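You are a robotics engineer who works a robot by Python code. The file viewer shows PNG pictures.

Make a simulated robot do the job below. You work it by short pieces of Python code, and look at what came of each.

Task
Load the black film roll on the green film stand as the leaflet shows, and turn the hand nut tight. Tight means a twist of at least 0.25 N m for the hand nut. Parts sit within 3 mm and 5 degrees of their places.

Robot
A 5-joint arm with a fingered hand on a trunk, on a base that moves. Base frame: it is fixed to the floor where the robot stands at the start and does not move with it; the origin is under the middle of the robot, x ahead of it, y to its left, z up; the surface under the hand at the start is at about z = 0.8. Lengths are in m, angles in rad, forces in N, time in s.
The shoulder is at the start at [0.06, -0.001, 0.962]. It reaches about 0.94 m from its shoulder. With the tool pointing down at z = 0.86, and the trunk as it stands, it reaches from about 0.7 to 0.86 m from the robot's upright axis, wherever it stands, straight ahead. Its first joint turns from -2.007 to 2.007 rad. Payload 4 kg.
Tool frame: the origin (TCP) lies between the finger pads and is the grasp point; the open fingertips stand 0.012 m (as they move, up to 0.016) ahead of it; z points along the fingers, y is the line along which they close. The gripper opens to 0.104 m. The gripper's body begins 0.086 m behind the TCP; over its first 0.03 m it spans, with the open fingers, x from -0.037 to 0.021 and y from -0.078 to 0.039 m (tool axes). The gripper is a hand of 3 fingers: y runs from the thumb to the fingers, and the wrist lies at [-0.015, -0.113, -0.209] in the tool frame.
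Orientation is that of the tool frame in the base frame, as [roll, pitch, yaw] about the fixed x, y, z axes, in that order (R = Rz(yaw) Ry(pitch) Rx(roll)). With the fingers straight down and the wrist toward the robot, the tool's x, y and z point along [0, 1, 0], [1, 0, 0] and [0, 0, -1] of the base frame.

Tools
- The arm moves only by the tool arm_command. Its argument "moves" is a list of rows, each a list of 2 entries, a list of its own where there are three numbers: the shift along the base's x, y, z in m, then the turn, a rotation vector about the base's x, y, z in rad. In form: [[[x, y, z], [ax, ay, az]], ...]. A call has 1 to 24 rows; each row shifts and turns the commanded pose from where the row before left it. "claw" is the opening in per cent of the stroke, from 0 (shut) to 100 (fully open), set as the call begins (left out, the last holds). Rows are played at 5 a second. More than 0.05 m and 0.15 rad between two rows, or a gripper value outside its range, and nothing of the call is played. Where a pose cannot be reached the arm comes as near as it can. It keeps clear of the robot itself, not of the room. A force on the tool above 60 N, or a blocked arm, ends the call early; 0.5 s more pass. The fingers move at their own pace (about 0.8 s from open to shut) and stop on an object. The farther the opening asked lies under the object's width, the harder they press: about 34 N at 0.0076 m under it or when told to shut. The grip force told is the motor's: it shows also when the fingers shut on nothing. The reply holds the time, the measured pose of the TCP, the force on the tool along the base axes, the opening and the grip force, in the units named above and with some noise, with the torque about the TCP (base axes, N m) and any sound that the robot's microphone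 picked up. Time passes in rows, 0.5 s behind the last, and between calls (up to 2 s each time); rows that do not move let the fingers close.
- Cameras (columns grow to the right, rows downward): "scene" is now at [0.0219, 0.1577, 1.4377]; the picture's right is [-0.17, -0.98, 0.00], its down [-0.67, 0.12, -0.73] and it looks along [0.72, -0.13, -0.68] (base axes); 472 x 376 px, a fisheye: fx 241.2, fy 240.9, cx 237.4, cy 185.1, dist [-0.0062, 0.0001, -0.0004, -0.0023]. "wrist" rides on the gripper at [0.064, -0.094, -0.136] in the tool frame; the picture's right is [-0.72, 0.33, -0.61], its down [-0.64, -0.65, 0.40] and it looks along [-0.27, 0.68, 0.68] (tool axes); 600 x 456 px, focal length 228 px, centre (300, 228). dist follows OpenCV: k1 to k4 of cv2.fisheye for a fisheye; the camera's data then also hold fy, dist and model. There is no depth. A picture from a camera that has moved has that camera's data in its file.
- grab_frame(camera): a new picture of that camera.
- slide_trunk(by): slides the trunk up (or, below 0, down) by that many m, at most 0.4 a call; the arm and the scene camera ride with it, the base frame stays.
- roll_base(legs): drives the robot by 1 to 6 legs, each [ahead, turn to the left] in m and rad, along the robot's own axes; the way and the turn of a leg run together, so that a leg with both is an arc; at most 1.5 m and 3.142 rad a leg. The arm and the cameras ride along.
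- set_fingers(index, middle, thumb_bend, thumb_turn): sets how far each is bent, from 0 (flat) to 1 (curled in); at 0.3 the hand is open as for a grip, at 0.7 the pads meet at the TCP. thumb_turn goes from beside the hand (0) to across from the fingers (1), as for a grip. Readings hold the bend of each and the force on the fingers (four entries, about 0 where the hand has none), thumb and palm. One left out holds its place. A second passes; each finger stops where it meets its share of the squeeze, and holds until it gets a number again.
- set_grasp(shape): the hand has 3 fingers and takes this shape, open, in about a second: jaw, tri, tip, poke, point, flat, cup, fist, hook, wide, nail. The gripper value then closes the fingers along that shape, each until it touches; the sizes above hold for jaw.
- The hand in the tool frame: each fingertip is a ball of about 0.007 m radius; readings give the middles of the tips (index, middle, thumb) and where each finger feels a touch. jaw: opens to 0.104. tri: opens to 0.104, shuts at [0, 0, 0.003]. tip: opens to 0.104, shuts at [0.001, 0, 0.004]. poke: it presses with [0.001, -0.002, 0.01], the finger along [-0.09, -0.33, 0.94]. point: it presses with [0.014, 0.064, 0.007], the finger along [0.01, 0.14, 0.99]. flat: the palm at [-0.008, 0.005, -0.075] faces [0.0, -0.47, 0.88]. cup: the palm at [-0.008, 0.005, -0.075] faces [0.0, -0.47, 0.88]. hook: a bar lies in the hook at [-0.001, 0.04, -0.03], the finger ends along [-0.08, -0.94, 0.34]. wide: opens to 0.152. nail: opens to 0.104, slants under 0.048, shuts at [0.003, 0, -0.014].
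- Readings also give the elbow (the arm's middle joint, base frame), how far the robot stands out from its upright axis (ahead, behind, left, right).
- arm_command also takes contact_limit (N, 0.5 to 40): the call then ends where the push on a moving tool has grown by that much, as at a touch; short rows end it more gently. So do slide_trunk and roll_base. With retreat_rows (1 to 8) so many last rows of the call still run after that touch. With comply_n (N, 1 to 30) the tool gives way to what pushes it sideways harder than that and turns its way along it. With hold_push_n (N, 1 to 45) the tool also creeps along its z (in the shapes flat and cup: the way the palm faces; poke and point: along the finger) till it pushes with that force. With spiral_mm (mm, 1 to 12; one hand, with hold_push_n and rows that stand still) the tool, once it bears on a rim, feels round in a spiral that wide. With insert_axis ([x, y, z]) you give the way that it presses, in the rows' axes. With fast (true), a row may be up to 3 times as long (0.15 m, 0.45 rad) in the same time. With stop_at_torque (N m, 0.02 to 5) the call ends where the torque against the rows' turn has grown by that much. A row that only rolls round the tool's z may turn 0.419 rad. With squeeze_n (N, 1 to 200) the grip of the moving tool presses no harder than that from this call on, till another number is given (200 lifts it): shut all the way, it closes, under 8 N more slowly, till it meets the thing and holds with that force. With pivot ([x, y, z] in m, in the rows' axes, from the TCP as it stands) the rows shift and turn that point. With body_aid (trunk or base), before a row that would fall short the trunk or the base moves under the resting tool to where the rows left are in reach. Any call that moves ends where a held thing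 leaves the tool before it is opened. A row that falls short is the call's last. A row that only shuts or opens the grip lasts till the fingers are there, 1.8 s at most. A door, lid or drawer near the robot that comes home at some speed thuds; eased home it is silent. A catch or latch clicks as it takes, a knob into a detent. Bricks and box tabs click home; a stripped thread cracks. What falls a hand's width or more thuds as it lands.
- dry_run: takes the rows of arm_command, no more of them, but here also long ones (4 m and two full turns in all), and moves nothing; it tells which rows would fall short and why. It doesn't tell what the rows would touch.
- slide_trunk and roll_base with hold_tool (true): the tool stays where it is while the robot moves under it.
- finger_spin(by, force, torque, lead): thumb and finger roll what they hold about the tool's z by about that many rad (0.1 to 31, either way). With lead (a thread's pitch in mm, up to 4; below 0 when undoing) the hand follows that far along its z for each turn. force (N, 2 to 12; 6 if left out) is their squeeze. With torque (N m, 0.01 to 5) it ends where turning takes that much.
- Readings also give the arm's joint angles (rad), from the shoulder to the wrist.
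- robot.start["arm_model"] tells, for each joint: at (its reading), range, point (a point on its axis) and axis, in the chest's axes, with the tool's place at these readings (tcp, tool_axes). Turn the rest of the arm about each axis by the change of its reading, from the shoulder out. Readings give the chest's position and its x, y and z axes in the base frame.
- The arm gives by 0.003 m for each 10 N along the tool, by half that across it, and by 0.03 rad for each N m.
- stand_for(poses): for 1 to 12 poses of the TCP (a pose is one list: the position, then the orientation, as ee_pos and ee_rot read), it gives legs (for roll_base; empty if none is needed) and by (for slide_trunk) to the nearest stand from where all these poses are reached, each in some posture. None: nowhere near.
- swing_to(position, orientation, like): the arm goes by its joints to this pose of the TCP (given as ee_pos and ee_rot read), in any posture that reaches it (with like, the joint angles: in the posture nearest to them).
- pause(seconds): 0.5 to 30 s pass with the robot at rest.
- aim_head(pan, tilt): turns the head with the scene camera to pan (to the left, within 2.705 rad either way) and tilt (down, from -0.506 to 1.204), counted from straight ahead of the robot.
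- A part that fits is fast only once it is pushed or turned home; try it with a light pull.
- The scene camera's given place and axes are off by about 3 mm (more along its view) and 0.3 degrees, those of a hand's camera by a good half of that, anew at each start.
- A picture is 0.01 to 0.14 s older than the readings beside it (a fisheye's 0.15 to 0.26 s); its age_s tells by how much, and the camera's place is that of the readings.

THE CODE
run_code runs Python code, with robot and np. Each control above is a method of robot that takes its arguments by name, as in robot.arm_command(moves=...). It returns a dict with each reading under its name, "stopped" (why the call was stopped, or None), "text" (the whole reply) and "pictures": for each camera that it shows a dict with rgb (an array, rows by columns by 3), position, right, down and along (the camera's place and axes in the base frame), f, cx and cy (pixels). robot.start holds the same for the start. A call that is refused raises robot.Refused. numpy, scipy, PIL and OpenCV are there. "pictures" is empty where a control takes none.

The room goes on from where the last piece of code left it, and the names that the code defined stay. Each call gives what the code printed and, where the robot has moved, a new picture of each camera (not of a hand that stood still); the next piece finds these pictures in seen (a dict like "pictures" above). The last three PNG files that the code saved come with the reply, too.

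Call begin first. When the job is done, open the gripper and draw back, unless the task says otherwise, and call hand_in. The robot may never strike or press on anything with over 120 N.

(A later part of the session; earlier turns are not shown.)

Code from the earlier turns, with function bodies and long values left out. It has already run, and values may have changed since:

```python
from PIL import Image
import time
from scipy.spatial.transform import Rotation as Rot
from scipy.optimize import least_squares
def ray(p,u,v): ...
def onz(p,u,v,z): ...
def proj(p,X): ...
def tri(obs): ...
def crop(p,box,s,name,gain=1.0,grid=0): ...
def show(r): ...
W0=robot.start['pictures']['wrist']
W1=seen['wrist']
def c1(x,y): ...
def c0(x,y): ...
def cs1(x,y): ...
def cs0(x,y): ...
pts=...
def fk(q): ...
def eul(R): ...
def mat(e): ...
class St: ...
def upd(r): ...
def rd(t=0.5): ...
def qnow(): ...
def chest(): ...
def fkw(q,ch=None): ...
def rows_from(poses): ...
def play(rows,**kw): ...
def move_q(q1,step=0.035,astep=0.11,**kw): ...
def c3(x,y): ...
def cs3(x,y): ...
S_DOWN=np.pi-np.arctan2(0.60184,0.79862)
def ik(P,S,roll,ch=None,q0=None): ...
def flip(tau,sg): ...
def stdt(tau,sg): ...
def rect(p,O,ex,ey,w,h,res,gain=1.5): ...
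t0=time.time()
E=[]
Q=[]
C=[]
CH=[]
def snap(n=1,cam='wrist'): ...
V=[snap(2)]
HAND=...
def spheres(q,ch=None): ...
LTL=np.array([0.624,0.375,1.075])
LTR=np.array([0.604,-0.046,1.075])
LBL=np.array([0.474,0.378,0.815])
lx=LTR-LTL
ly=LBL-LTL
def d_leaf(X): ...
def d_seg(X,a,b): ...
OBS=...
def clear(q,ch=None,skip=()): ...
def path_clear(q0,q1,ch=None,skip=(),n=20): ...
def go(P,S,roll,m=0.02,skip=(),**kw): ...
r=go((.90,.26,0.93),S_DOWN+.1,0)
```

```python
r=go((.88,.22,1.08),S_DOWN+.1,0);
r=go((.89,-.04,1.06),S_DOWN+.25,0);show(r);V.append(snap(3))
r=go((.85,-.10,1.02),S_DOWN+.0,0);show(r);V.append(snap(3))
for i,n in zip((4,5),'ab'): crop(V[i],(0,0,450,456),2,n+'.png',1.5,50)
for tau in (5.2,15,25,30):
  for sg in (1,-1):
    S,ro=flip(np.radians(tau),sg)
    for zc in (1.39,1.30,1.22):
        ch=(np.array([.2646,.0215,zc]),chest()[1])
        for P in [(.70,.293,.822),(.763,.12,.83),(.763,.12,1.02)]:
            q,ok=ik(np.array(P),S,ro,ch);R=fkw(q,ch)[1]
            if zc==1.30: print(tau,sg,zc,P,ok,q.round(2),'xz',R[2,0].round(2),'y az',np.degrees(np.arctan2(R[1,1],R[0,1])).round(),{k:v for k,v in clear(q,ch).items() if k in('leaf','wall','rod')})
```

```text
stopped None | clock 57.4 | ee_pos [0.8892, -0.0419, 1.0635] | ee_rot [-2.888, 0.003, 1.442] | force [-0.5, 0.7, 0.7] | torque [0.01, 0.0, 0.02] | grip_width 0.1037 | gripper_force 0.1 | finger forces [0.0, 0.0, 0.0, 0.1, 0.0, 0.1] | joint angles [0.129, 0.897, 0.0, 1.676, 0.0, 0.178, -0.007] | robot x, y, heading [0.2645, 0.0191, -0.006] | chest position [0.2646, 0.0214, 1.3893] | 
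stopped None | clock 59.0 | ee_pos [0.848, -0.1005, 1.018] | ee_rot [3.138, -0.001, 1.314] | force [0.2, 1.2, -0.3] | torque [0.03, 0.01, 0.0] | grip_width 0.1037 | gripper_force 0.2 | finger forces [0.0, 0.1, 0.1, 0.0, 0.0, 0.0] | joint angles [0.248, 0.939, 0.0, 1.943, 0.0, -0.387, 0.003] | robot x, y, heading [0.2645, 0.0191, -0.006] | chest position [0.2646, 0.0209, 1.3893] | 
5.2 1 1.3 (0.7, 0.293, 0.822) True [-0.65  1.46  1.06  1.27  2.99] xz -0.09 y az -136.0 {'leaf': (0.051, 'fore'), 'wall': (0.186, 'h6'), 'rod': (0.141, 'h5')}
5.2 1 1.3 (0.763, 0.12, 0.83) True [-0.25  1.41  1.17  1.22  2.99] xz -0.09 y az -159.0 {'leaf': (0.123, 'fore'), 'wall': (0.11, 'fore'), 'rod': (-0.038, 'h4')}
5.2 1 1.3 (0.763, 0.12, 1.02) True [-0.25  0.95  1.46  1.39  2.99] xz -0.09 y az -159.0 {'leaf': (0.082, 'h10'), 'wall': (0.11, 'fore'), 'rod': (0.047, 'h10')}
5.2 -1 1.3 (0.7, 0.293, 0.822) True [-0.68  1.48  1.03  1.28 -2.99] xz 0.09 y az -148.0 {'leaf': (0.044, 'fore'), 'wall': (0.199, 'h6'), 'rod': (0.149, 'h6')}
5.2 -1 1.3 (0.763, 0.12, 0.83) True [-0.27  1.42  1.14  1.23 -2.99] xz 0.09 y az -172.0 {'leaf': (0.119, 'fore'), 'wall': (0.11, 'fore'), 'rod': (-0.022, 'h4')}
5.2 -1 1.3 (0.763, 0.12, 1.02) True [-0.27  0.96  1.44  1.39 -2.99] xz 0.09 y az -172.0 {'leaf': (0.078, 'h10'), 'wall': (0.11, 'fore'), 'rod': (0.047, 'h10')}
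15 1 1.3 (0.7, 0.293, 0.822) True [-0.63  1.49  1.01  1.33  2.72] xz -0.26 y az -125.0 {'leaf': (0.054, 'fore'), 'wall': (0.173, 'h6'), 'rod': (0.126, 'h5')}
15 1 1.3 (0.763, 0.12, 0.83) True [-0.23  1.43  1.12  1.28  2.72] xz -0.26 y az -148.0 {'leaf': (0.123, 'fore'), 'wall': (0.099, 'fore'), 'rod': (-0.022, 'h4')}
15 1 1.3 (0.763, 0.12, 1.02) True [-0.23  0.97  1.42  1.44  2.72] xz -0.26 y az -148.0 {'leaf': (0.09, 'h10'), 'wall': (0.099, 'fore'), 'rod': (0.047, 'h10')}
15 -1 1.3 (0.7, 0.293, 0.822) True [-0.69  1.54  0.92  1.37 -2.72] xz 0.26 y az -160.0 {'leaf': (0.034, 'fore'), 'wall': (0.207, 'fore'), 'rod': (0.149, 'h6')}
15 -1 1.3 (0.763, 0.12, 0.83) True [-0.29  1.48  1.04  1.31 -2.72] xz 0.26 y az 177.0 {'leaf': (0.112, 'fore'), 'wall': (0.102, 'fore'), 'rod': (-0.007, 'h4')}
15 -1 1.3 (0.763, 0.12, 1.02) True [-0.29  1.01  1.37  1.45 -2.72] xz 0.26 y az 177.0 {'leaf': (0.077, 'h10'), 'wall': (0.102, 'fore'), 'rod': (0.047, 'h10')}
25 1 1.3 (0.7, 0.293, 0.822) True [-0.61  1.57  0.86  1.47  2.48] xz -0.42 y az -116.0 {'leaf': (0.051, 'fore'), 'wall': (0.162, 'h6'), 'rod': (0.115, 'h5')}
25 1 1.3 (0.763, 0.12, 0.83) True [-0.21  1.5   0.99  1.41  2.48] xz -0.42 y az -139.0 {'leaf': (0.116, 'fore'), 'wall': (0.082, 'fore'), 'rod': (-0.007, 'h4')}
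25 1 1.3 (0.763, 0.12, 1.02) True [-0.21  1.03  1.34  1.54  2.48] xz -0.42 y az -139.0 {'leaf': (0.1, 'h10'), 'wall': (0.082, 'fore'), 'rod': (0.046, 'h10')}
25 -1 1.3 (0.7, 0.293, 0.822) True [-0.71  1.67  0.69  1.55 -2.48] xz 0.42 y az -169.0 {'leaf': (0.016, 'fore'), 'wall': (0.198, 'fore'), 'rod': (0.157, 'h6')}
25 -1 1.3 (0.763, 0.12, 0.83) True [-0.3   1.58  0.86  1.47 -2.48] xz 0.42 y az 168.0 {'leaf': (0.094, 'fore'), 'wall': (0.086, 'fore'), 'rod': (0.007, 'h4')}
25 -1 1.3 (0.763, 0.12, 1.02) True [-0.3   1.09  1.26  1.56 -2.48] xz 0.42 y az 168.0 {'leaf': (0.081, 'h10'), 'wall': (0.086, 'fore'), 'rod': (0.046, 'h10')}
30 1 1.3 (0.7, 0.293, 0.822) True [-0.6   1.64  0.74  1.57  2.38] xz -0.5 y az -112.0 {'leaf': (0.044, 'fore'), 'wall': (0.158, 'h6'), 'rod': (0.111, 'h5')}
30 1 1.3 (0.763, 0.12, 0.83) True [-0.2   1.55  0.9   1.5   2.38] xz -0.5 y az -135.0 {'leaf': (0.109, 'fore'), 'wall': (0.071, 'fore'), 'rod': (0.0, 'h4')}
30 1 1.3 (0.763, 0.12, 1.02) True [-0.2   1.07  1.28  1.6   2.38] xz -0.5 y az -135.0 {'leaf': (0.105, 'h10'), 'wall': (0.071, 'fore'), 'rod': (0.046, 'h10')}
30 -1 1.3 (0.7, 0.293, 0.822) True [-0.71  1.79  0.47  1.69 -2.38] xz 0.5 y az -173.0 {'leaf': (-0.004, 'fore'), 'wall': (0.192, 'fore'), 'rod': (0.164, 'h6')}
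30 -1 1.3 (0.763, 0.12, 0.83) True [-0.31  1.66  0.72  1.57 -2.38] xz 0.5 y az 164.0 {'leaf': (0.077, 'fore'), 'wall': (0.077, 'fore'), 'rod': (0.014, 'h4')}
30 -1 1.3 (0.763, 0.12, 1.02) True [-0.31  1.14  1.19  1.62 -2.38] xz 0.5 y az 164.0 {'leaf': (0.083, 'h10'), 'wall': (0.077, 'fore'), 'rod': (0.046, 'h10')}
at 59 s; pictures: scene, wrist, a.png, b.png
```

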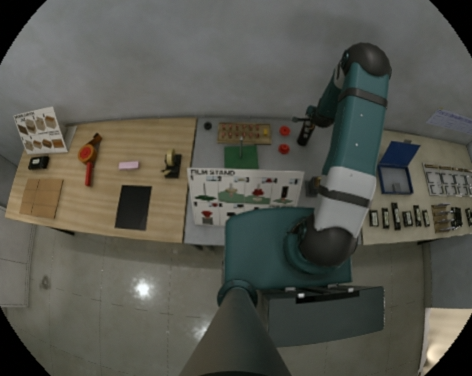

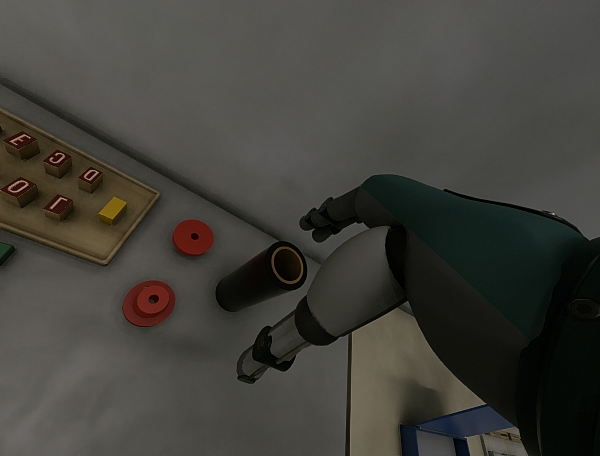

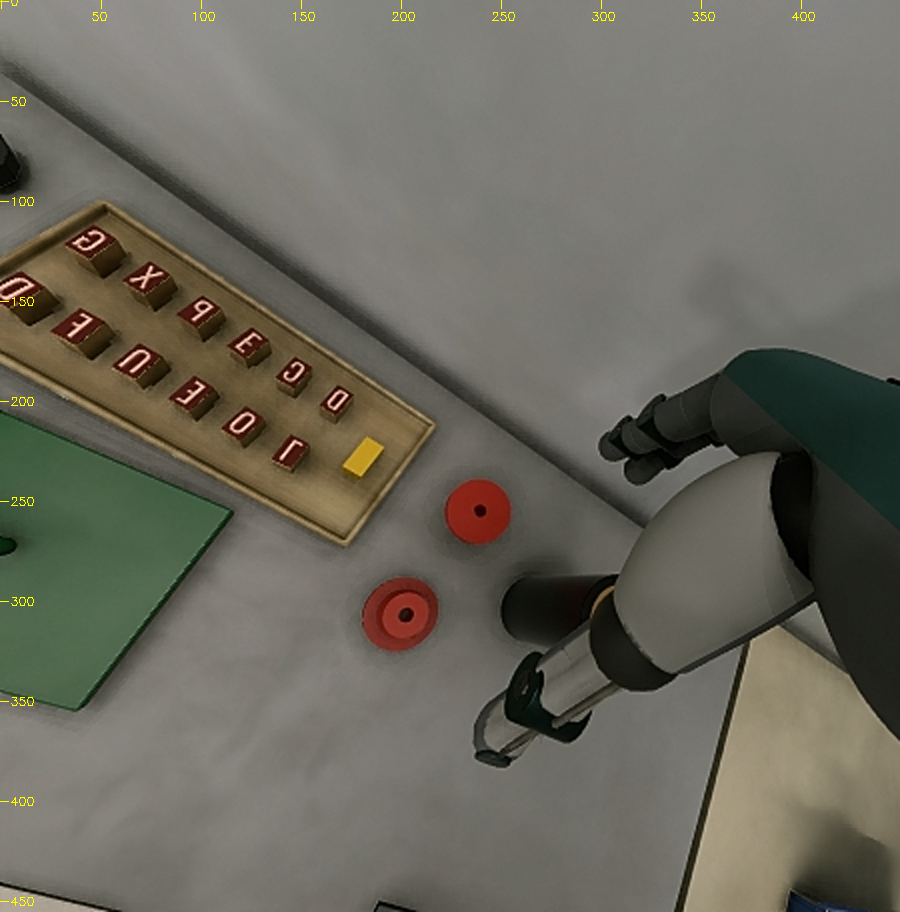

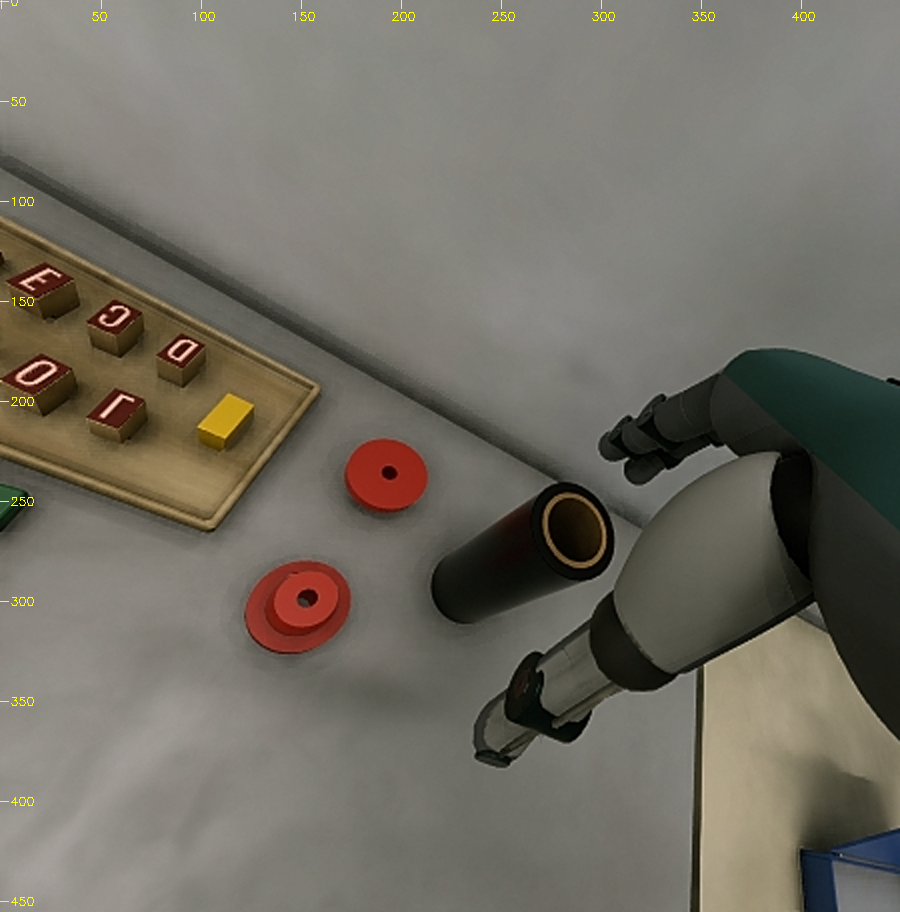

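```python
from scipy.ndimage import map_coordinates, gaussian_filter
def camT(p):
    Rc=np.array([p['right'],p['down'],p['along']]).T;U,_,Vt=np.linalg.svd(Rc);return np.array(p['position']),U@Vt
for p in V:
    o,Rc=camT(p);print(p['R'].T@(o-p['ee']),Rot.from_matrix(p['R'].T@Rc).as_rotvec(),p['f'])
obs={
'washer':{0:(98.5,236.5),1:(26.5,238.5),2:(174.5,256.5)},
'nut':{0:(200,140),1:(176,127.5),2:(301,169.5),3:(249.5,201.5)},
'coneA':{0:(272,298),1:(284,310),2:(329.5,369.5),4:(202.5,307),5:(153.5,298.7)},
'coneB':{0:(301,271),1:(308.5,275),2:(365.5,343.5),4:(239.5,255),5:(194,236)},
'rod':{0:(207,280),1:(226.8,256.5),2:(292,379)},
'pBL':{0:(192,230),1:(173.5,228.5),2:(267.5,268),3:(197,323.5)},
'pFL':{0:(140,275),1:(96.5,292),2:(203,308.5)},
'pBR':{0:(245,279),1:(245.7,288.5),3:(287,446),4:(116.5,256)},
'pFR':{0:(202,325),1:(196,359),4:(38.5,354)},
'yel':{0:(272.5,245),1:(273,247),3:(353,417),4:(181,228),5:(113,209)}}
P3={}
for k,o in obs.items():
    X,e=tri([(V[i],*uv) for i,uv in o.items()]);P3[k]=X;print(k,X,np.array(e).ravel())
tiles=[]
for k in ['washer','nut','coneA','coneB','rod']:
    row=[]
    for i,(u,v) in list(obs[k].items())[-4:]:
        u=int(u);v=int(v);im=np.pad(V[i]['rgb'],((40,40),(40,40),(0,0)))
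        row.append(crop(im,(u+10,v+10,u+70,v+70),4,None,1.8))
    while len(row)<4: row.append(row[0]*0)
    tiles.append(np.hstack(row))
Image.fromarray(np.vstack(tiles)).save('a.png')
```

```text
[ 0.064  -0.0942 -0.1349] [-0.6803  0.8359  2.3457] 227.8
[ 0.0646 -0.0941 -0.1367] [-0.6775  0.8351  2.3436] 227.8
[ 0.0626 -0.0953 -0.136 ] [-0.6754  0.8362  2.3444] 227.8
[ 0.064  -0.0935 -0.1384] [-0.6798  0.835   2.345 ] 227.8
[ 0.0646 -0.0947 -0.1362] [-0.6775  0.8337  2.3469] 227.8
[ 0.0641 -0.0942 -0.136 ] [-0.6796  0.836   2.3449] 227.8
washer [0.7016 0.2966 0.8136] [-0.4  0.   1.3 -0.  -0.3 -0.1]
nut [0.9787 0.3464 0.8232] [-0.8  0.   1.8  0.5 -0.5 -0.1 -0.1 -0.8]
coneA [ 0.8434 -0.0344  0.8378] [ 0.  -0.3  0.6 -0.2 -1.1  0.2  0.1  0.3  0.4 -0.9]
coneB [ 0.939  -0.0445  0.8375] [-1.4 -0.3  0.8 -0.2 -0.6  0.3  0.6  0.1  1.5 -0.9]
rod [0.7673 0.12   1.0007] [-0.6 -0.6  1.   0.8 -0.   0. ]
pBL [0.8442 0.214  0.7717] [  0.6  -6.2  -2.4  -0.8  -2.3 -11.2   5.2  36.4]
pFL [0.7005 0.1964 0.8178] [-0.3 -0.5  1.5  0.2 -0.6  0.2]
pBR [0.8464 0.0673 0.8134] [ -4.6 -12.6  -6.  -13.6   6.   35.5  19.6  18. ]
pFR [0.7196 0.065  0.881 ] [ -1.7  -8.    5.2 -19.4  -0.2  38.9]
yel [0.9308 0.0535 0.8319] [-1.5  0.3  0.5 -0.5 -0.5  0.6  1.1  0.5  1.4 -1.6]
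at 59 s; pictures: a.png
```

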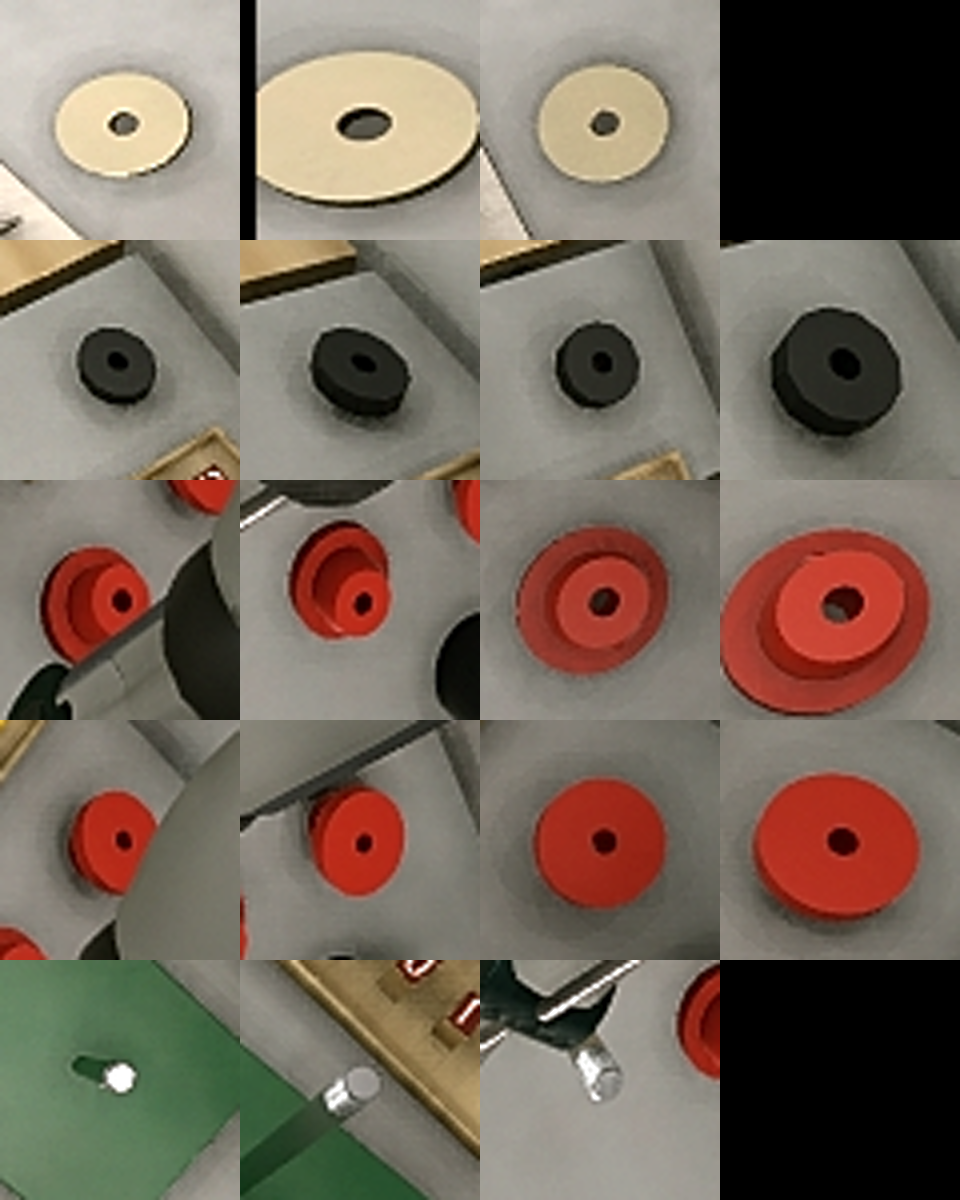

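```python
for k in ['pBL','pFL','pBR','pFR']:
    for i,uv in obs[k].items(): print(k,i,onz(V[i],*uv,.818))
for k,(a,b) in list(pts.items())[2:6]: print(k,onz(W0,*c0(*b),.818),onz(W1,*c1(*a),.818))
def top(p,x0,x1,y0,y1,z,res=.0005,gain=1.5):
    return rect(p,np.array([x1,y1,z]),np.array([0,-1.,0]),np.array([-1.,0,0]),y1-y0,x1-x0,res,gain)
Image.fromarray(np.vstack([np.hstack([top(V[i],.62,1.02,-.1,.4,.818,.001) for i in j]) for j in ((0,1,2),(3,4,5))])).save('a.png')
```

```text
pBL 0 [0.827  0.2001 0.818 ]
pBL 1 [0.8273 0.2025 0.818 ]
pBL 2 [0.8299 0.2013 0.818 ]
pBL 3 [0.851  0.2564 0.818 ]
pFL 0 [0.7003 0.1953 0.818 ]
pFL 1 [0.6998 0.1977 0.818 ]
pFL 2 [0.7015 0.1963 0.818 ]
pBR 0 [0.8331 0.0394 0.818 ]
pBR 1 [0.8329 0.044  0.818 ]
pBR 3 [0.8584 0.0982 0.818 ]
pBR 4 [0.8562 0.1006 0.818 ]
pFR 0 [0.7067 0.0383 0.818 ]
pFR 1 [0.707 0.04  0.818]
pFR 4 [0.7295 0.0964 0.818 ]
plateFL [0.6992 0.1981 0.818 ] [0.6981 0.1953 0.818 ]
plateBL [0.8277 0.2028 0.818 ] [0.8249 0.2002 0.818 ]
plateBR [0.8329 0.0452 0.818 ] [0.8316 0.043  0.818 ]
plateFR [0.7051 0.0425 0.818 ] [0.7039 0.0393 0.818 ]
at 59 s; pictures: a.png
```

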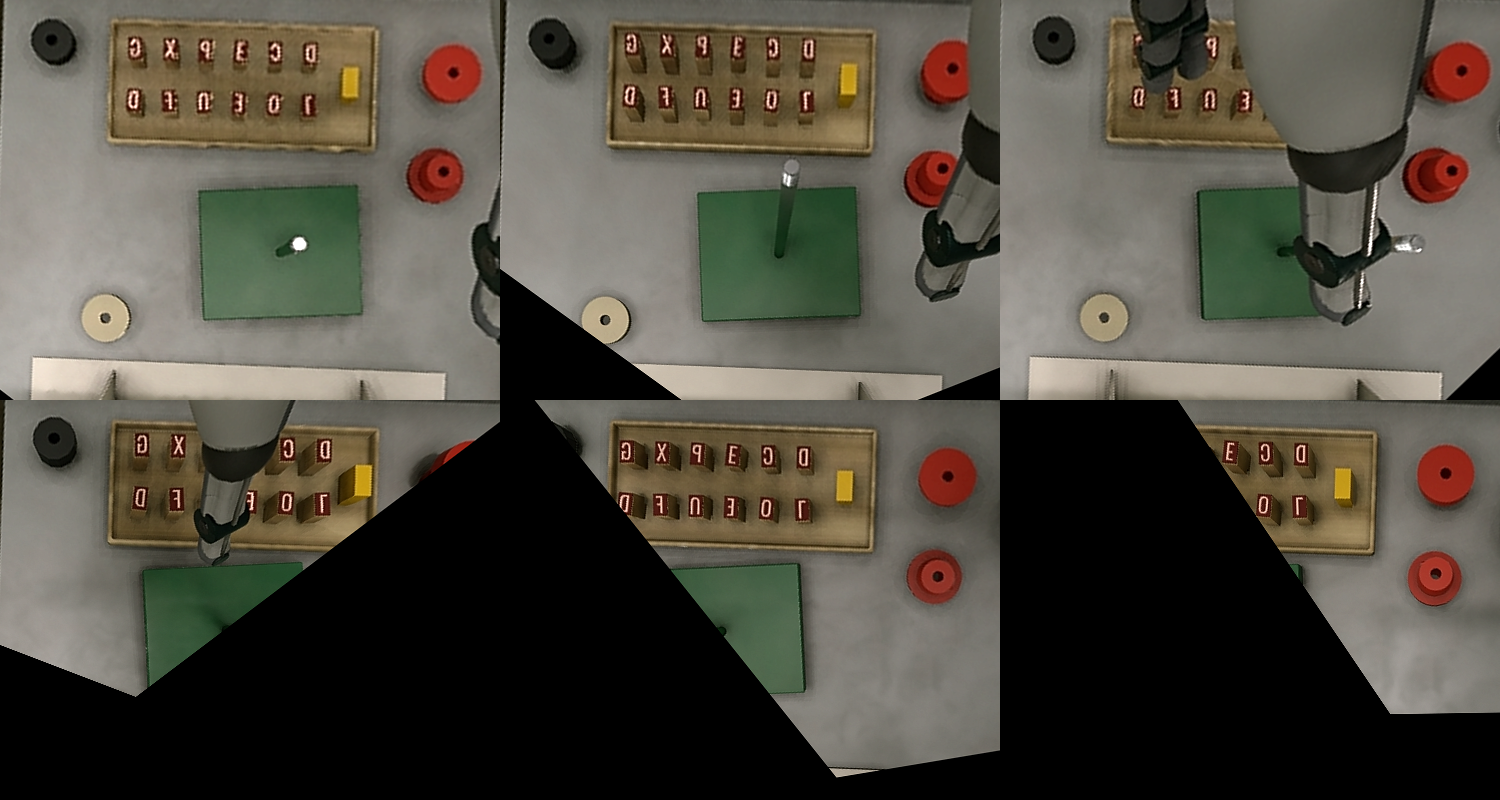

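```python
print(path_clear(V[2]['q'],V[3]['q'],n=40))
print(path_clear(V[1]['q'],V[2]['q'],n=40))
ROD=np.array([.791,.176])
OBS['rod']=lambda X:d_seg(X,(*ROD,.82),(*ROD,1.0))-.005
r=go((.84,-.05,1.10),S_DOWN+.1,0)
r=go((.80,.12,1.09),S_DOWN+.15,0);print(r['text']);V.append(snap(3))
Image.fromarray(top(V[-1],.62,1.02,-.1,.4,.818,.0005)).save('a.png')
```

```text
{'leaf': (0.146, 'h9'), 'wall': (0.063, 'h10'), 'table': (0.122, 'h10'), 'rod': (0.119, 'h2'), 'roll': (0.321, 'h2')}
{'leaf': (0.082, 'h9'), 'wall': (0.153, 'h5'), 'table': (0.242, 'h10'), 'rod': (0.082, 'h10'), 'roll': (0.232, 'h10')}
clock: 63.1
ee_pos: [0.802, 0.1216, 1.0914]
ee_rot: [-2.992, 0.001, 1.75]
force: [0.3, -0.3, 0.0]
torque: [-0.02, -0.01, 0.0]
grip_width: 0.1037
gripper_force: 0.1
shape: jaw
bend: [0.3, 0.3, 0.3, 0.97]
finger forces: [0.0, 0.0, 0.1, 0.0, 0.1, 0.1]
fingertips: [[0.0059, 0.0582, 0.004], [-0.0109, 0.0589, 0.0036], [-0.0001, -0.0595, 0.0017]]
joint angles: [-0.183, 0.682, 0.0, 2.084, 0.0, -0.12, -0.002]
elbow: [0.5647, 0.0616, 1.6327]
joints allow a turn about the tool's z of: [0.0, 0.0]
trunk travel left (down, up): [-0.904, 0.086]
robot x, y, heading: [0.2645, 0.0191, -0.006]
stands out: [0.621, 0.286, 0.326, 0.326]
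chest position: [0.2646, 0.0213, 1.3893]
chest axes: [[1.0, -0.0069, -0.0001], [0.0069, 1.0, -0.0002], [0.0001, 0.0002, 1.0]]
head pan, tilt: [0.0, 1.201]
at 64 s; pictures: scene, wrist, a.png
```

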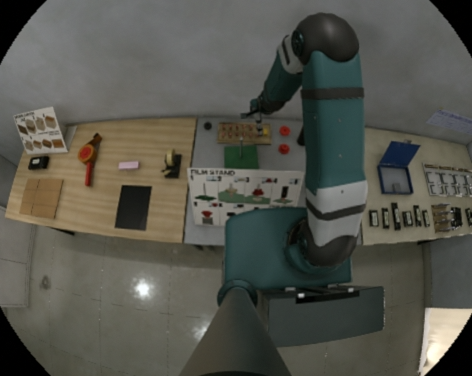

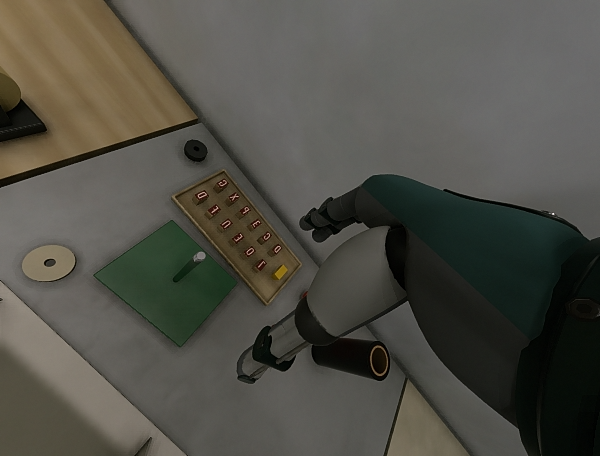

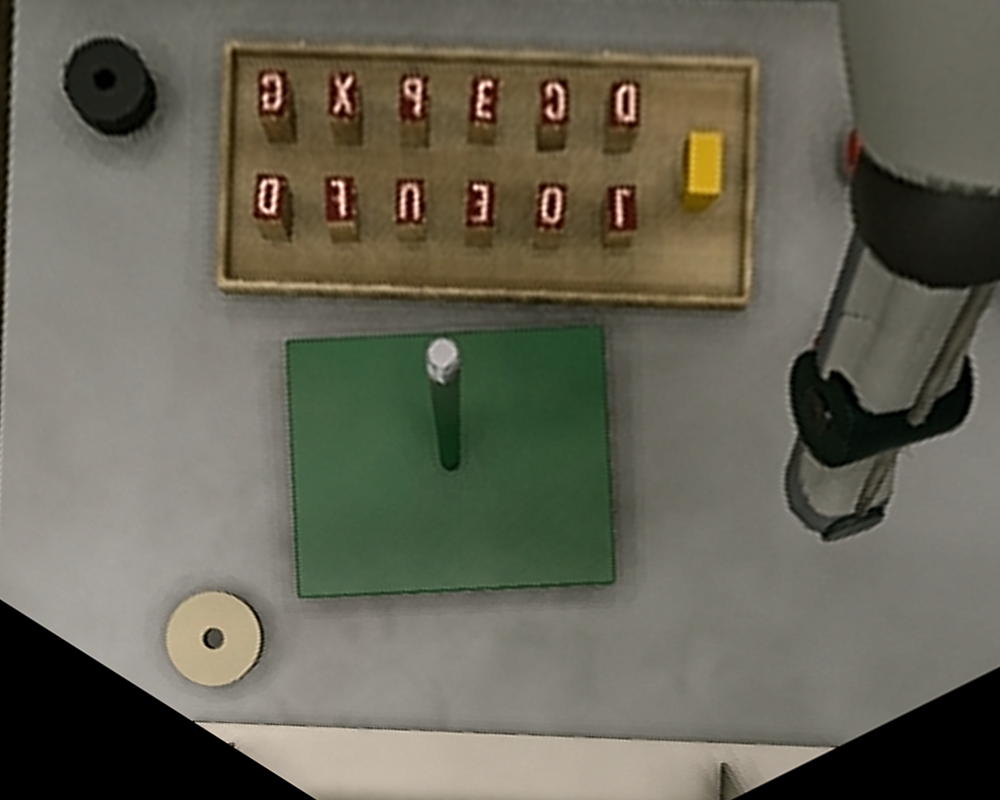

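```python
def edge_pts(p,uv,nrm,w,sig=0.6,sign=0,chan=None):
    im=p['rgb'].astype(float)
    ts=np.arange(-w,w+.01,.25)
    X=uv[:,None,:]+ts[None,:,None]*nrm[:,None,:]
    prof=np.stack([map_coordinates(gaussian_filter(im[...,c],sig),[X[...,1],X[...,0]],order=3,mode='nearest') for c in range(3)],-1)
    g=np.gradient(prof,axis=1)
    if chan is not None: g=g@np.array(chan,float)
    else: g=np.linalg.norm(g,axis=2) if sign==0 else sign*g.sum(2)
    i=np.clip(g.argmax(1),1,len(ts)-2);k=np.arange(len(uv))
    a,b,c=g[k,i-1],g[k,i],g[k,i+1];off=np.clip(.5*(a-c)/np.where(abs(a-2*b+c)<1e-9,-1,a-2*b+c),-1,1)
    t=ts[i]+off*.25
    ok=(b>0.35*np.median(b))&(abs(t)<w-.3)&(uv[:,0]>2)&(uv[:,0]<597)&(uv[:,1]>2)&(uv[:,1]<453)
    return uv+t[:,None]*nrm,ok
def fit_circle(p,C,r,w=2.0,sign=0,chan=None,arc=(0,360),fixr=False,N=72,Rm=None,draw=None):
    C=np.array(C,float);Rm=np.eye(3) if Rm is None else Rm;e1,e2,n=Rm.T
    th=np.radians(np.linspace(*arc,N,endpoint=False));D=np.cos(th)[:,None]*e1+np.sin(th)[:,None]*e2
    for it in range(4):
        uv=proj(p,C+r*D);tg=proj(p,C+r*(np.cos(th+.01)[:,None]*e1+np.sin(th+.01)[:,None]*e2))-uv
        nr=np.stack([tg[:,1],-tg[:,0]],1);nr/=np.linalg.norm(nr,axis=1)[:,None]
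        nr*=np.sign(((uv-proj(p,C))*nr).sum(1))[:,None]
        e,ok=edge_pts(p,uv,nr,w if it<2 else min(w,1.5),sign=sign,chan=chan)
        def f(x): return ((proj(p,C+x[0]*1e-3*e1+x[1]*1e-3*e2+(r+(0 if fixr else x[2]*1e-3))*D)-e)*nr).sum(1)[ok]
        s=least_squares(f,[0,0,0],loss='cauchy',f_scale=.25)
        C=C+s.x[0]*1e-3*e1+s.x[1]*1e-3*e2;r=r+(0 if fixr else s.x[2]*1e-3)
    return C,r,np.median(abs(s.fun)),ok.mean()
obs['washer'][6]=(49.5,262.5);obs['nut'][6]=(196.5,148.5)
ob2={}
for k,rr,sg in [('washer',.005,1),('nut',.0045,1),('coneA',.0045,1),('coneB',.0045,1)]:
    ob2[k]={}
    for i,uv in obs[k].items():
        C,r_,e,fr=fit_circle(V[i],onz(V[i],*uv,P3[k][2]),rr,1.5,sign=sg)
        ob2[k][i]=proj(V[i],C)[0];print(k,i,C,round(r_,4),round(e,2),round(fr,2))
for k,rr,kw in [('washer',.0235,dict(sign=-1)),('coneB',.026,dict(chan=[-1,.5,.5])),('nut',.019,dict(sign=1)),('coneA',.015,dict(chan=[-1,0,0]))]:
    for i,uv in ob2[k].items():
        C,r_,e,fr=fit_circle(V[i],onz(V[i],*uv,P3[k][2]),rr,2,**kw);print('rim',k,i,C,round(r_,4),round(e,2),round(fr,2))
```

```text
washer 0 [0.702  0.2961 0.8136] 0.0053 0.08 1.0
washer 1 [0.7008 0.297  0.8136] 0.0053 0.05 1.0
washer 2 [0.7023 0.2962 0.8136] 0.0051 0.1 1.0
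washer 6 [0.7007 0.2948 0.8136] 0.0053 0.05 1.0
nut 0 [0.9784 0.347  0.8232] 0.0054 0.05 1.0
nut 1 [0.9776 0.3485 0.8232] 0.0052 0.04 1.0
nut 2 [0.9802 0.3465 0.8232] 0.0055 0.04 1.0
nut 3 [0.9785 0.3453 0.8232] 0.0055 0.06 1.0
nut 6 [0.9773 0.3457 0.8232] 0.0051 0.05 1.0
coneA 0 [ 0.8453 -0.0359  0.8378] 0.0049 0.04 1.0
coneA 1 [ 0.8428 -0.0333  0.8378] 0.0051 0.07 1.0
coneA 2 [ 0.8454 -0.0353  0.8378] 0.005 0.07 1.0
coneA 4 [ 0.8437 -0.0342  0.8378] 0.0051 0.06 1.0
coneA 5 [ 0.8423 -0.0342  0.8378] 0.0051 0.07 1.0
coneB 0 [ 0.9406 -0.0454  0.8375] 0.0048 0.04 1.0
coneB 1 [ 0.9378 -0.0428  0.8375] 0.0051 0.06 1.0
coneB 2 [ 0.9408 -0.0449  0.8375] 0.0049 0.1 1.0
coneB 4 [ 0.939  -0.0436  0.8375] 0.0051 0.07 1.0
coneB 5 [ 0.937  -0.0436  0.8375] 0.0052 0.06 1.0
rim washer 0 [0.7019 0.2962 0.8136] 0.0237 0.06 1.0
rim washer 1 [0.7007 0.297  0.8136] 0.0237 0.09 0.79
rim washer 2 [0.7021 0.2963 0.8136] 0.0239 0.08 1.0
rim washer 6 [0.7007 0.2948 0.8136] 0.0237 0.07 1.0
rim coneB 0 [ 0.94   -0.0446  0.8375] 0.0277 0.17 1.0
rim coneB 1 [ 0.9366 -0.0426  0.8375] 0.0277 0.12 0.5
rim coneB 2 [ 0.9408 -0.0446  0.8375] 0.0273 0.08 0.86
rim coneB 4 [ 0.9384 -0.0433  0.8375] 0.0274 0.12 1.0
rim coneB 5 [ 0.9366 -0.0436  0.8375] 0.0271 0.07 0.81
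rim nut 0 [0.9775 0.3461 0.8232] 0.0215 0.19 0.79
rim nut 1 [0.977  0.348  0.8232] 0.0208 0.09 0.67
rim nut 2 [0.9797 0.3461 0.8232] 0.0212 0.16 0.72
rim nut 3 [0.9783 0.345  0.8232] 0.021 0.13 0.65
rim nut 6 [0.9769 0.3451 0.8232] 0.0208 0.1 0.67
rim coneA 0 [ 0.8453 -0.0355  0.8378] 0.0157 0.08 1.0
rim coneA 1 [ 0.842  -0.0311  0.8378] 0.0141 0.22 0.97
rim coneA 2 [ 0.8449 -0.0333  0.8378] 0.0143 0.07 0.92
rim coneA 4 [ 0.8437 -0.0341  0.8378] 0.0158 0.07 1.0
rim coneA 5 [ 0.8423 -0.0342  0.8378] 0.0157 0.07 1.0
at 64 s; pictures: none, as the robot has not moved
```

```python
M0t=np.mean([p['R'].T@(camT(p)[0]-p['ee']) for p in V],0);M0R=Rot.from_matrix([p['R'].T@camT(p)[1] for p in V]).mean().as_matrix()
def toolpose(p,src):
    if src=='ee': return p['ee'],p['R']
    if src=='fk': return fkw(p['q'],p['ch'])[:2]
    if src=='cam':
        o,Rc=camT(p);R=Rc@M0R.T;return o-R@M0t,R
    a=[toolpose(p,s) for s in src.split('+')]
    return np.mean([x[0] for x in a],0),Rot.from_matrix([x[1] for x in a]).mean().as_matrix()
def mkcam(p,t,R,m):
    Rc=R@M0R@Rot.from_rotvec(m[3:6]).as_matrix()
    d=dict(p);d.update(position=t+R@(M0t+m[:3]),right=Rc[:,0],down=Rc[:,1],along=Rc[:,2],cx=p['cx']-.5,cy=p['cy']-.5);return d
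ob2['pFL']={i:np.array(v) for i,v in obs['pFL'].items()}
keys=['washer','nut','coneA','coneB']
for src in ['cam','ee','fk','cam+ee','cam+ee+fk']:
    TP=[toolpose(p,src) for p in V]
    def f(x):
        m=x[:6];res=[m[:3]/.0015*.3,m[3:]/.003*.3]
        for j,k in enumerate(keys):
            for i,uv in ob2[k].items(): res.append(proj(mkcam(V[i],*TP[i],m),x[6+3*j:9+3*j])[0]-uv)
        return np.concatenate(res)
    s=least_squares(f,np.r_[np.zeros(6),np.concatenate([P3[k] for k in keys])],x_scale=1e-3)
    print(src,np.sqrt(np.mean(s.fun[6:]**2)).round(3),s.x[:6],s.x[6:].reshape(-1,3))
for p in V: print(toolpose(p,'cam')[0]-p['ee'],toolpose(p,'fk')[0]-p['ee'],Rot.from_matrix(toolpose(p,'cam')[1]@p['R'].T).as_rotvec(),Rot.from_matrix(toolpose(p,'fk')[1]@p['R'].T).as_rotvec())
```

```text
cam 0.324 [ 0.0005  0.0041  0.0017 -0.0001 -0.0032  0.0028] [[ 0.704   0.2976  0.8125]
 [ 0.9786  0.3462  0.8251]
 [ 0.8466 -0.0342  0.8335]
 [ 0.942  -0.044   0.8331]]
ee 0.326 [ 0.0009  0.0062  0.0032 -0.0017 -0.0033  0.0004] [[ 0.7049  0.2977  0.8096]
 [ 0.98    0.3469  0.8208]
 [ 0.8482 -0.0354  0.8304]
 [ 0.944  -0.0451  0.8301]]
fk 0.198 [ 0.0017  0.0068  0.0032 -0.0003 -0.0012  0.0034] [[ 0.7067  0.2997  0.8069]
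 [ 0.9832  0.3484  0.8195]
 [ 0.8499 -0.0349  0.8287]
 [ 0.9459 -0.0449  0.8284]]
cam+ee 0.218 [ 0.0007  0.0052  0.0025 -0.0009 -0.0032  0.0016] [[ 0.7044  0.2976  0.8111]
 [ 0.9793  0.3465  0.823 ]
 [ 0.8474 -0.0348  0.832 ]
 [ 0.943  -0.0445  0.8316]]
cam+ee+fk 0.163 [ 0.001   0.0057  0.0028 -0.0007 -0.0026  0.0022] [[ 0.7052  0.2983  0.8097]
 [ 0.9806  0.3471  0.8218]
 [ 0.8482 -0.0348  0.8309]
 [ 0.9439 -0.0446  0.8305]]
[-0.0004 -0.0001 -0.0011] [-0.0004  0.0006 -0.0009] [-0.0009 -0.0012 -0.0008] [-0.0003 -0.0015 -0.0012]
[0.0002 0.001  0.0005] [-0.0009 -0.      0.0002] [-0.0001  0.0001  0.002 ] [-0.0004  0.0015  0.0008]
[-0.0006 -0.0011  0.0001] [ 0.0005 -0.0002 -0.    ] [0.0023 0.0009 0.0011] [-0.0001  0.0005  0.003 ]
[0.0009 0.0004 0.0021] [0.0011 0.0003 0.0006] [-0.0008 -0.0007 -0.0001] [-0.0009 -0.0007 -0.001 ]
[-0.0007  0.0009 -0.    ] [-0.      0.0004 -0.0013] [ 0.0008  0.0012 -0.001 ] [ 0.0005  0.0015 -0.0006]
[ 0.0002  0.0002 -0.0001] [-0.0001 -0.0004 -0.0016] [-0.0008 -0.0008 -0.0001] [ 0.     -0.0004 -0.0016]
[ 0.0006 -0.0012 -0.0009] [ 0.001  -0.0004 -0.0021] [-0.0006  0.001  -0.0018] [-0.0002  0.0006 -0.0013]
at 64 s; pictures: none, as the robot has not moved
```

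```python
r=go((.74,.14,1.30),S_DOWN+.3,0)
upd(robot.aim_head(pan=0.0,tilt=0.65))
Z=[[0,0,0],[0,0,0]]
def claw(c,n=4,**kw): return upd(robot.arm_command(moves=[Z]*n,claw=c,**kw))
tl=[];SH={}
for sh in ['jaw','tri','tip','nail']:
    upd(robot.set_grasp(shape=sh));row=[]
    for c in (70,56,45,30):
        r=claw(c);print(sh,c,r['grip_width'],r['bend'],r['fingertips'])
        if c in(56,):
            p=snap();s=robot.grab_frame(camera='scene')['pictures']['scene'];SH[sh]=p
            u,v=proj(s,np.array(r['ee_pos'])+[0,0,.05])[0].astype(int)
            tl.append(np.vstack([crop(p,(200,160,440,400),1.5,None,2.0),crop(s,(u-45,v-45,u+45,v+45),4,None,2.0)]))
Image.fromarray(np.hstack(tl)).save('a.png')
```

```text
jaw 70 0.0743 [0.42, 0.42, 0.41, 0.99] [[0.0061, 0.0432, 0.0041], [-0.0112, 0.0432, 0.0039], [-0.001, -0.0438, 0.0037]]
jaw 56 0.0594 [0.48, 0.48, 0.46, 1.0] [[0.0059, 0.0358, 0.004], [-0.0105, 0.0358, 0.0038], [0.0003, -0.0367, 0.0028]]
jaw 45 0.047 [0.52, 0.52, 0.51, 1.0] [[0.0059, 0.0301, 0.0043], [-0.0111, 0.0302, 0.0038], [-0.0001, -0.0309, 0.0029]]
jaw 30 0.0306 [0.59, 0.58, 0.59, 1.0] [[0.007, 0.022, 0.004], [-0.0115, 0.0228, 0.0044], [0.0, -0.0237, 0.0024]]
tri 70 0.0698 [0.42, 0.42, 0.44, 0.99] [[0.0087, 0.0442, 0.0042], [-0.0086, 0.0424, 0.0037], [-0.0005, -0.0429, 0.0029]]
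tri 56 0.057 [0.48, 0.48, 0.49, 1.0] [[0.0084, 0.0352, 0.0034], [-0.0091, 0.0358, 0.0037], [-0.0003, -0.0367, 0.0033]]
tri 45 0.0466 [0.52, 0.52, 0.51, 1.0] [[0.0087, 0.0304, 0.0035], [-0.0085, 0.0306, 0.0034], [0.0, -0.0309, 0.0026]]
tri 30 0.0321 [0.58, 0.58, 0.58, 1.0] [[0.0088, 0.0234, 0.0047], [-0.009, 0.0224, 0.0038], [0.0, -0.0244, 0.0028]]
tip 70 0.071 [0.42, 0.93, 0.42, 1.0] [[0.0002, 0.0424, 0.0039], [-0.0093, -0.0034, -0.0471], [0.0002, -0.0431, 0.0028]]
tip 56 0.0562 [0.48, 0.93, 0.48, 1.0] [[0.0001, 0.0364, 0.0043], [-0.0093, -0.0034, -0.0471], [0.0001, -0.0372, 0.0033]]
tip 45 0.0461 [0.52, 0.93, 0.51, 1.0] [[0.0, 0.0301, 0.0042], [-0.0093, -0.0034, -0.0471], [0.0001, -0.0307, 0.0025]]
tip 30 0.0309 [0.58, 0.93, 0.58, 1.0] [[0.0013, 0.0223, 0.0035], [-0.0093, -0.0034, -0.0471], [-0.0006, -0.0236, 0.0029]]
nail 70 0.0721 [0.42, 0.93, 0.43, 1.0] [[-0.0001, 0.0428, 0.0035], [-0.0093, -0.0034, -0.0471], [0.0003, -0.0445, 0.003]]
nail 56 0.058 [0.52, 0.93, 0.38, 1.0] [[0.0005, 0.0353, -0.0056], [-0.0093, -0.0034, -0.0471], [0.0, -0.0365, -0.008]]
nail 45 0.0467 [0.61, 0.93, 0.39, 1.0] [[0.0006, 0.0313, -0.0145], [-0.0093, -0.0034, -0.0471], [0.0008, -0.0309, -0.0152]]
nail 30 0.0305 [0.7, 0.93, 0.5, 1.0] [[0.0023, 0.023, -0.0125], [-0.0093, -0.0034, -0.0471], [0.0014, -0.0235, -0.0153]]
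at 97 s; pictures: scene, wrist, a.png
```

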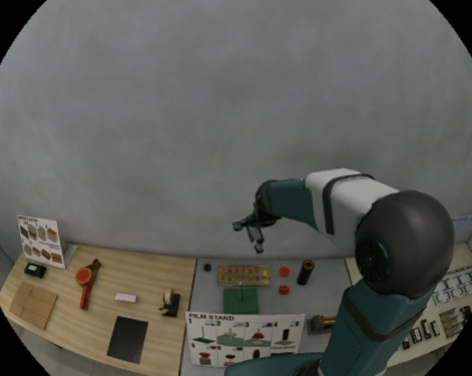

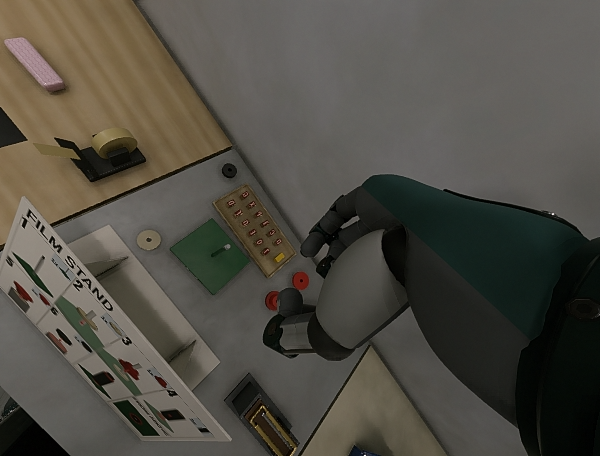

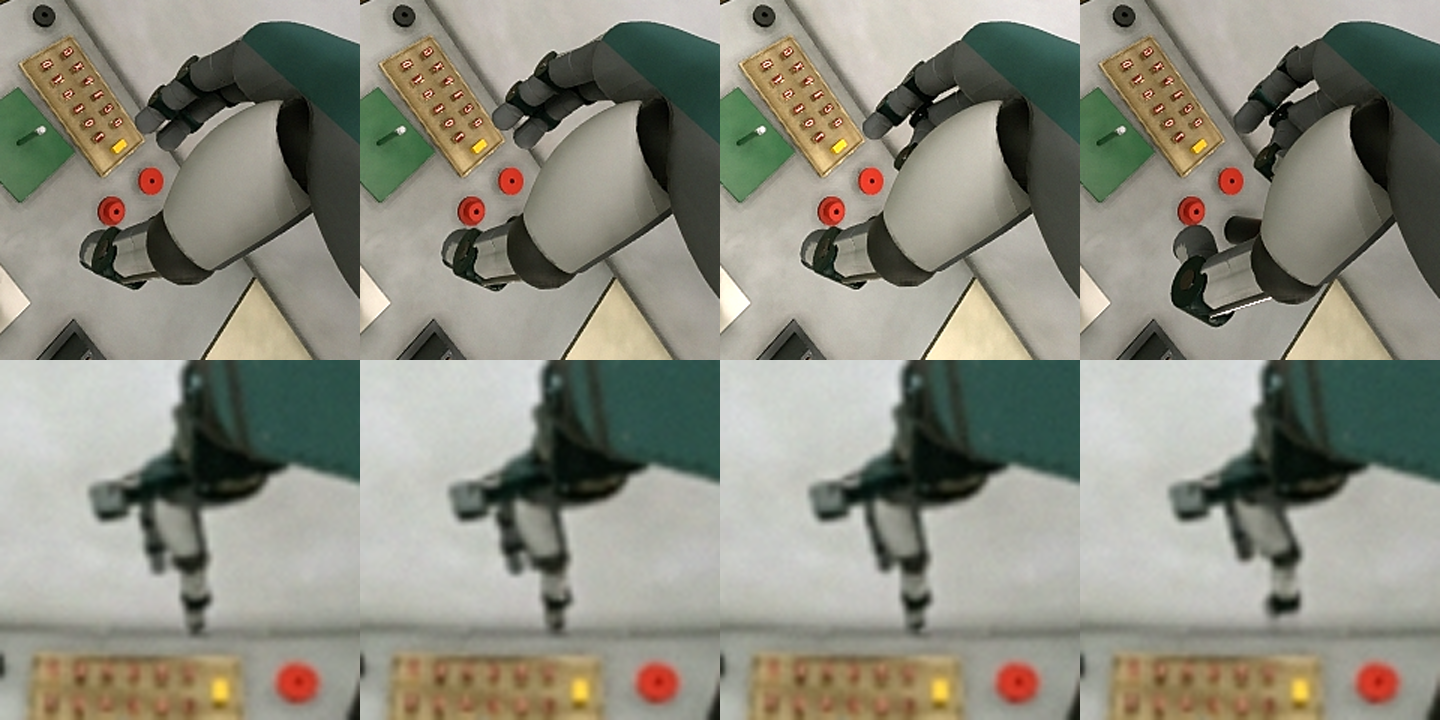

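```python
upd(robot.set_grasp(shape='jaw'));V.append(snap(3))
crop(V[-1],(0,150,300,456),4,'a.png',1.5,20)
ROD=np.array([.793,.176])
for bx in (.2646,.30):
  for zc in (1.39,1.33,1.27):
    for tau,sg in ((25,-1),(30,-1),(33,1)):
        S,ro=flip(np.radians(tau),sg);ch=(np.array([bx,.0215,zc]),chest()[1]);o=[]
        for P in [(.705,.298,.812),(.793,.176,.82),(.793,.176,1.03),(.80,0.0,.825)]:
            q,ok=ik(np.array(P),S,ro,ch);c=clear(q,ch)
            o.append((int(ok),round(q[2],2),c['leaf'][0],c['wall'][0]))
        print(bx,zc,tau,sg,[tuple(float(x) for x in a) for a in o])
```

```text
0.2646 1.39 25 -1 [(0.0, 0.21, -0.008, 0.218), (0.0, 0.21, 0.044, 0.108), (1.0, 0.83, 0.104, 0.066), (0.0, 0.21, 0.059, 0.056)]
0.2646 1.39 30 -1 [(0.0, 0.21, -0.01, 0.221), (0.0, 0.21, 0.042, 0.11), (1.0, 0.7, 0.105, 0.058), (0.0, 0.21, 0.057, 0.058)]
0.2646 1.39 33 1 [(0.0, 0.21, 0.013, 0.175), (0.0, 0.21, 0.052, 0.082), (1.0, 0.8, 0.138, 0.04), (0.0, 0.21, 0.061, 0.054)]
0.2646 1.33 25 -1 [(0.0, 0.21, -0.023, 0.197), (0.0, 0.21, 0.022, 0.085), (1.0, 0.95, 0.104, 0.066), (0.0, 0.21, 0.034, 0.031)]
0.2646 1.33 30 -1 [(0.0, 0.21, -0.026, 0.201), (0.0, 0.21, 0.02, 0.088), (1.0, 0.84, 0.105, 0.058), (0.0, 0.21, 0.032, 0.033)]
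0.2646 1.33 33 1 [(0.0, 0.21, -0.006, 0.155), (0.0, 0.21, 0.028, 0.06), (1.0, 0.92, 0.138, 0.04), (0.0, 0.21, 0.035, 0.029)]
0.2646 1.27 25 -1 [(1.0, 0.71, 0.01, 0.194), (1.0, 0.41, 0.027, 0.066), (1.0, 1.01, 0.104, 0.066), (1.0, 0.71, 0.086, 0.028)]
0.2646 1.27 30 -1 [(1.0, 0.51, -0.012, 0.187), (0.0, 0.21, -0.006, 0.066), (1.0, 0.92, 0.105, 0.058), (1.0, 0.52, 0.054, 0.017)]
0.2646 1.27 33 1 [(1.0, 0.67, 0.027, 0.15), (1.0, 0.29, 0.013, 0.04), (1.0, 0.98, 0.138, 0.04), (1.0, 0.68, 0.081, 0.023)]
0.3 1.39 25 -1 [(0.0, 0.21, -0.004, 0.208), (0.0, 0.21, 0.051, 0.087), (1.0, 1.09, 0.103, 0.069), (0.0, 0.21, 0.065, 0.03)]
0.3 1.39 30 -1 [(0.0, 0.21, -0.007, 0.211), (0.0, 0.21, 0.049, 0.09), (1.0, 0.99, 0.105, 0.061), (0.0, 0.21, 0.064, 0.032)]
0.3 1.39 33 1 [(0.0, 0.21, 0.016, 0.162), (0.0, 0.21, 0.06, 0.06), (1.0, 1.06, 0.139, 0.04), (0.0, 0.21, 0.067, 0.028)]
0.3 1.33 25 -1 [(1.0, 0.69, 0.023, 0.2), (1.0, 0.52, 0.073, 0.069), (1.0, 1.18, 0.103, 0.069), (1.0, 0.78, 0.128, 0.028)]
0.3 1.33 30 -1 [(1.0, 0.47, 0.004, 0.194), (0.0, 0.21, 0.025, 0.065), (1.0, 1.1, 0.105, 0.061), (1.0, 0.61, 0.103, 0.017)]
0.3 1.33 33 1 [(1.0, 0.65, 0.047, 0.153), (1.0, 0.46, 0.074, 0.04), (1.0, 1.16, 0.139, 0.04), (1.0, 0.75, 0.126, 0.023)]
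0.3 1.27 25 -1 [(1.0, 0.95, 0.031, 0.2), (1.0, 0.84, 0.094, 0.069), (1.0, 1.23, 0.103, 0.069), (1.0, 1.01, 0.125, 0.028)]
0.3 1.27 30 -1 [(1.0, 0.84, 0.022, 0.194), (1.0, 0.7, 0.075, 0.061), (1.0, 1.16, 0.105, 0.061), (1.0, 0.9, 0.109, 0.017)]
0.3 1.27 33 1 [(1.0, 0.93, 0.058, 0.153), (1.0, 0.82, 0.101, 0.04), (1.0, 1.21, 0.139, 0.04), (1.0, 0.99, 0.123, 0.023)]
at 99 s; pictures: scene, wrist, a.png
```

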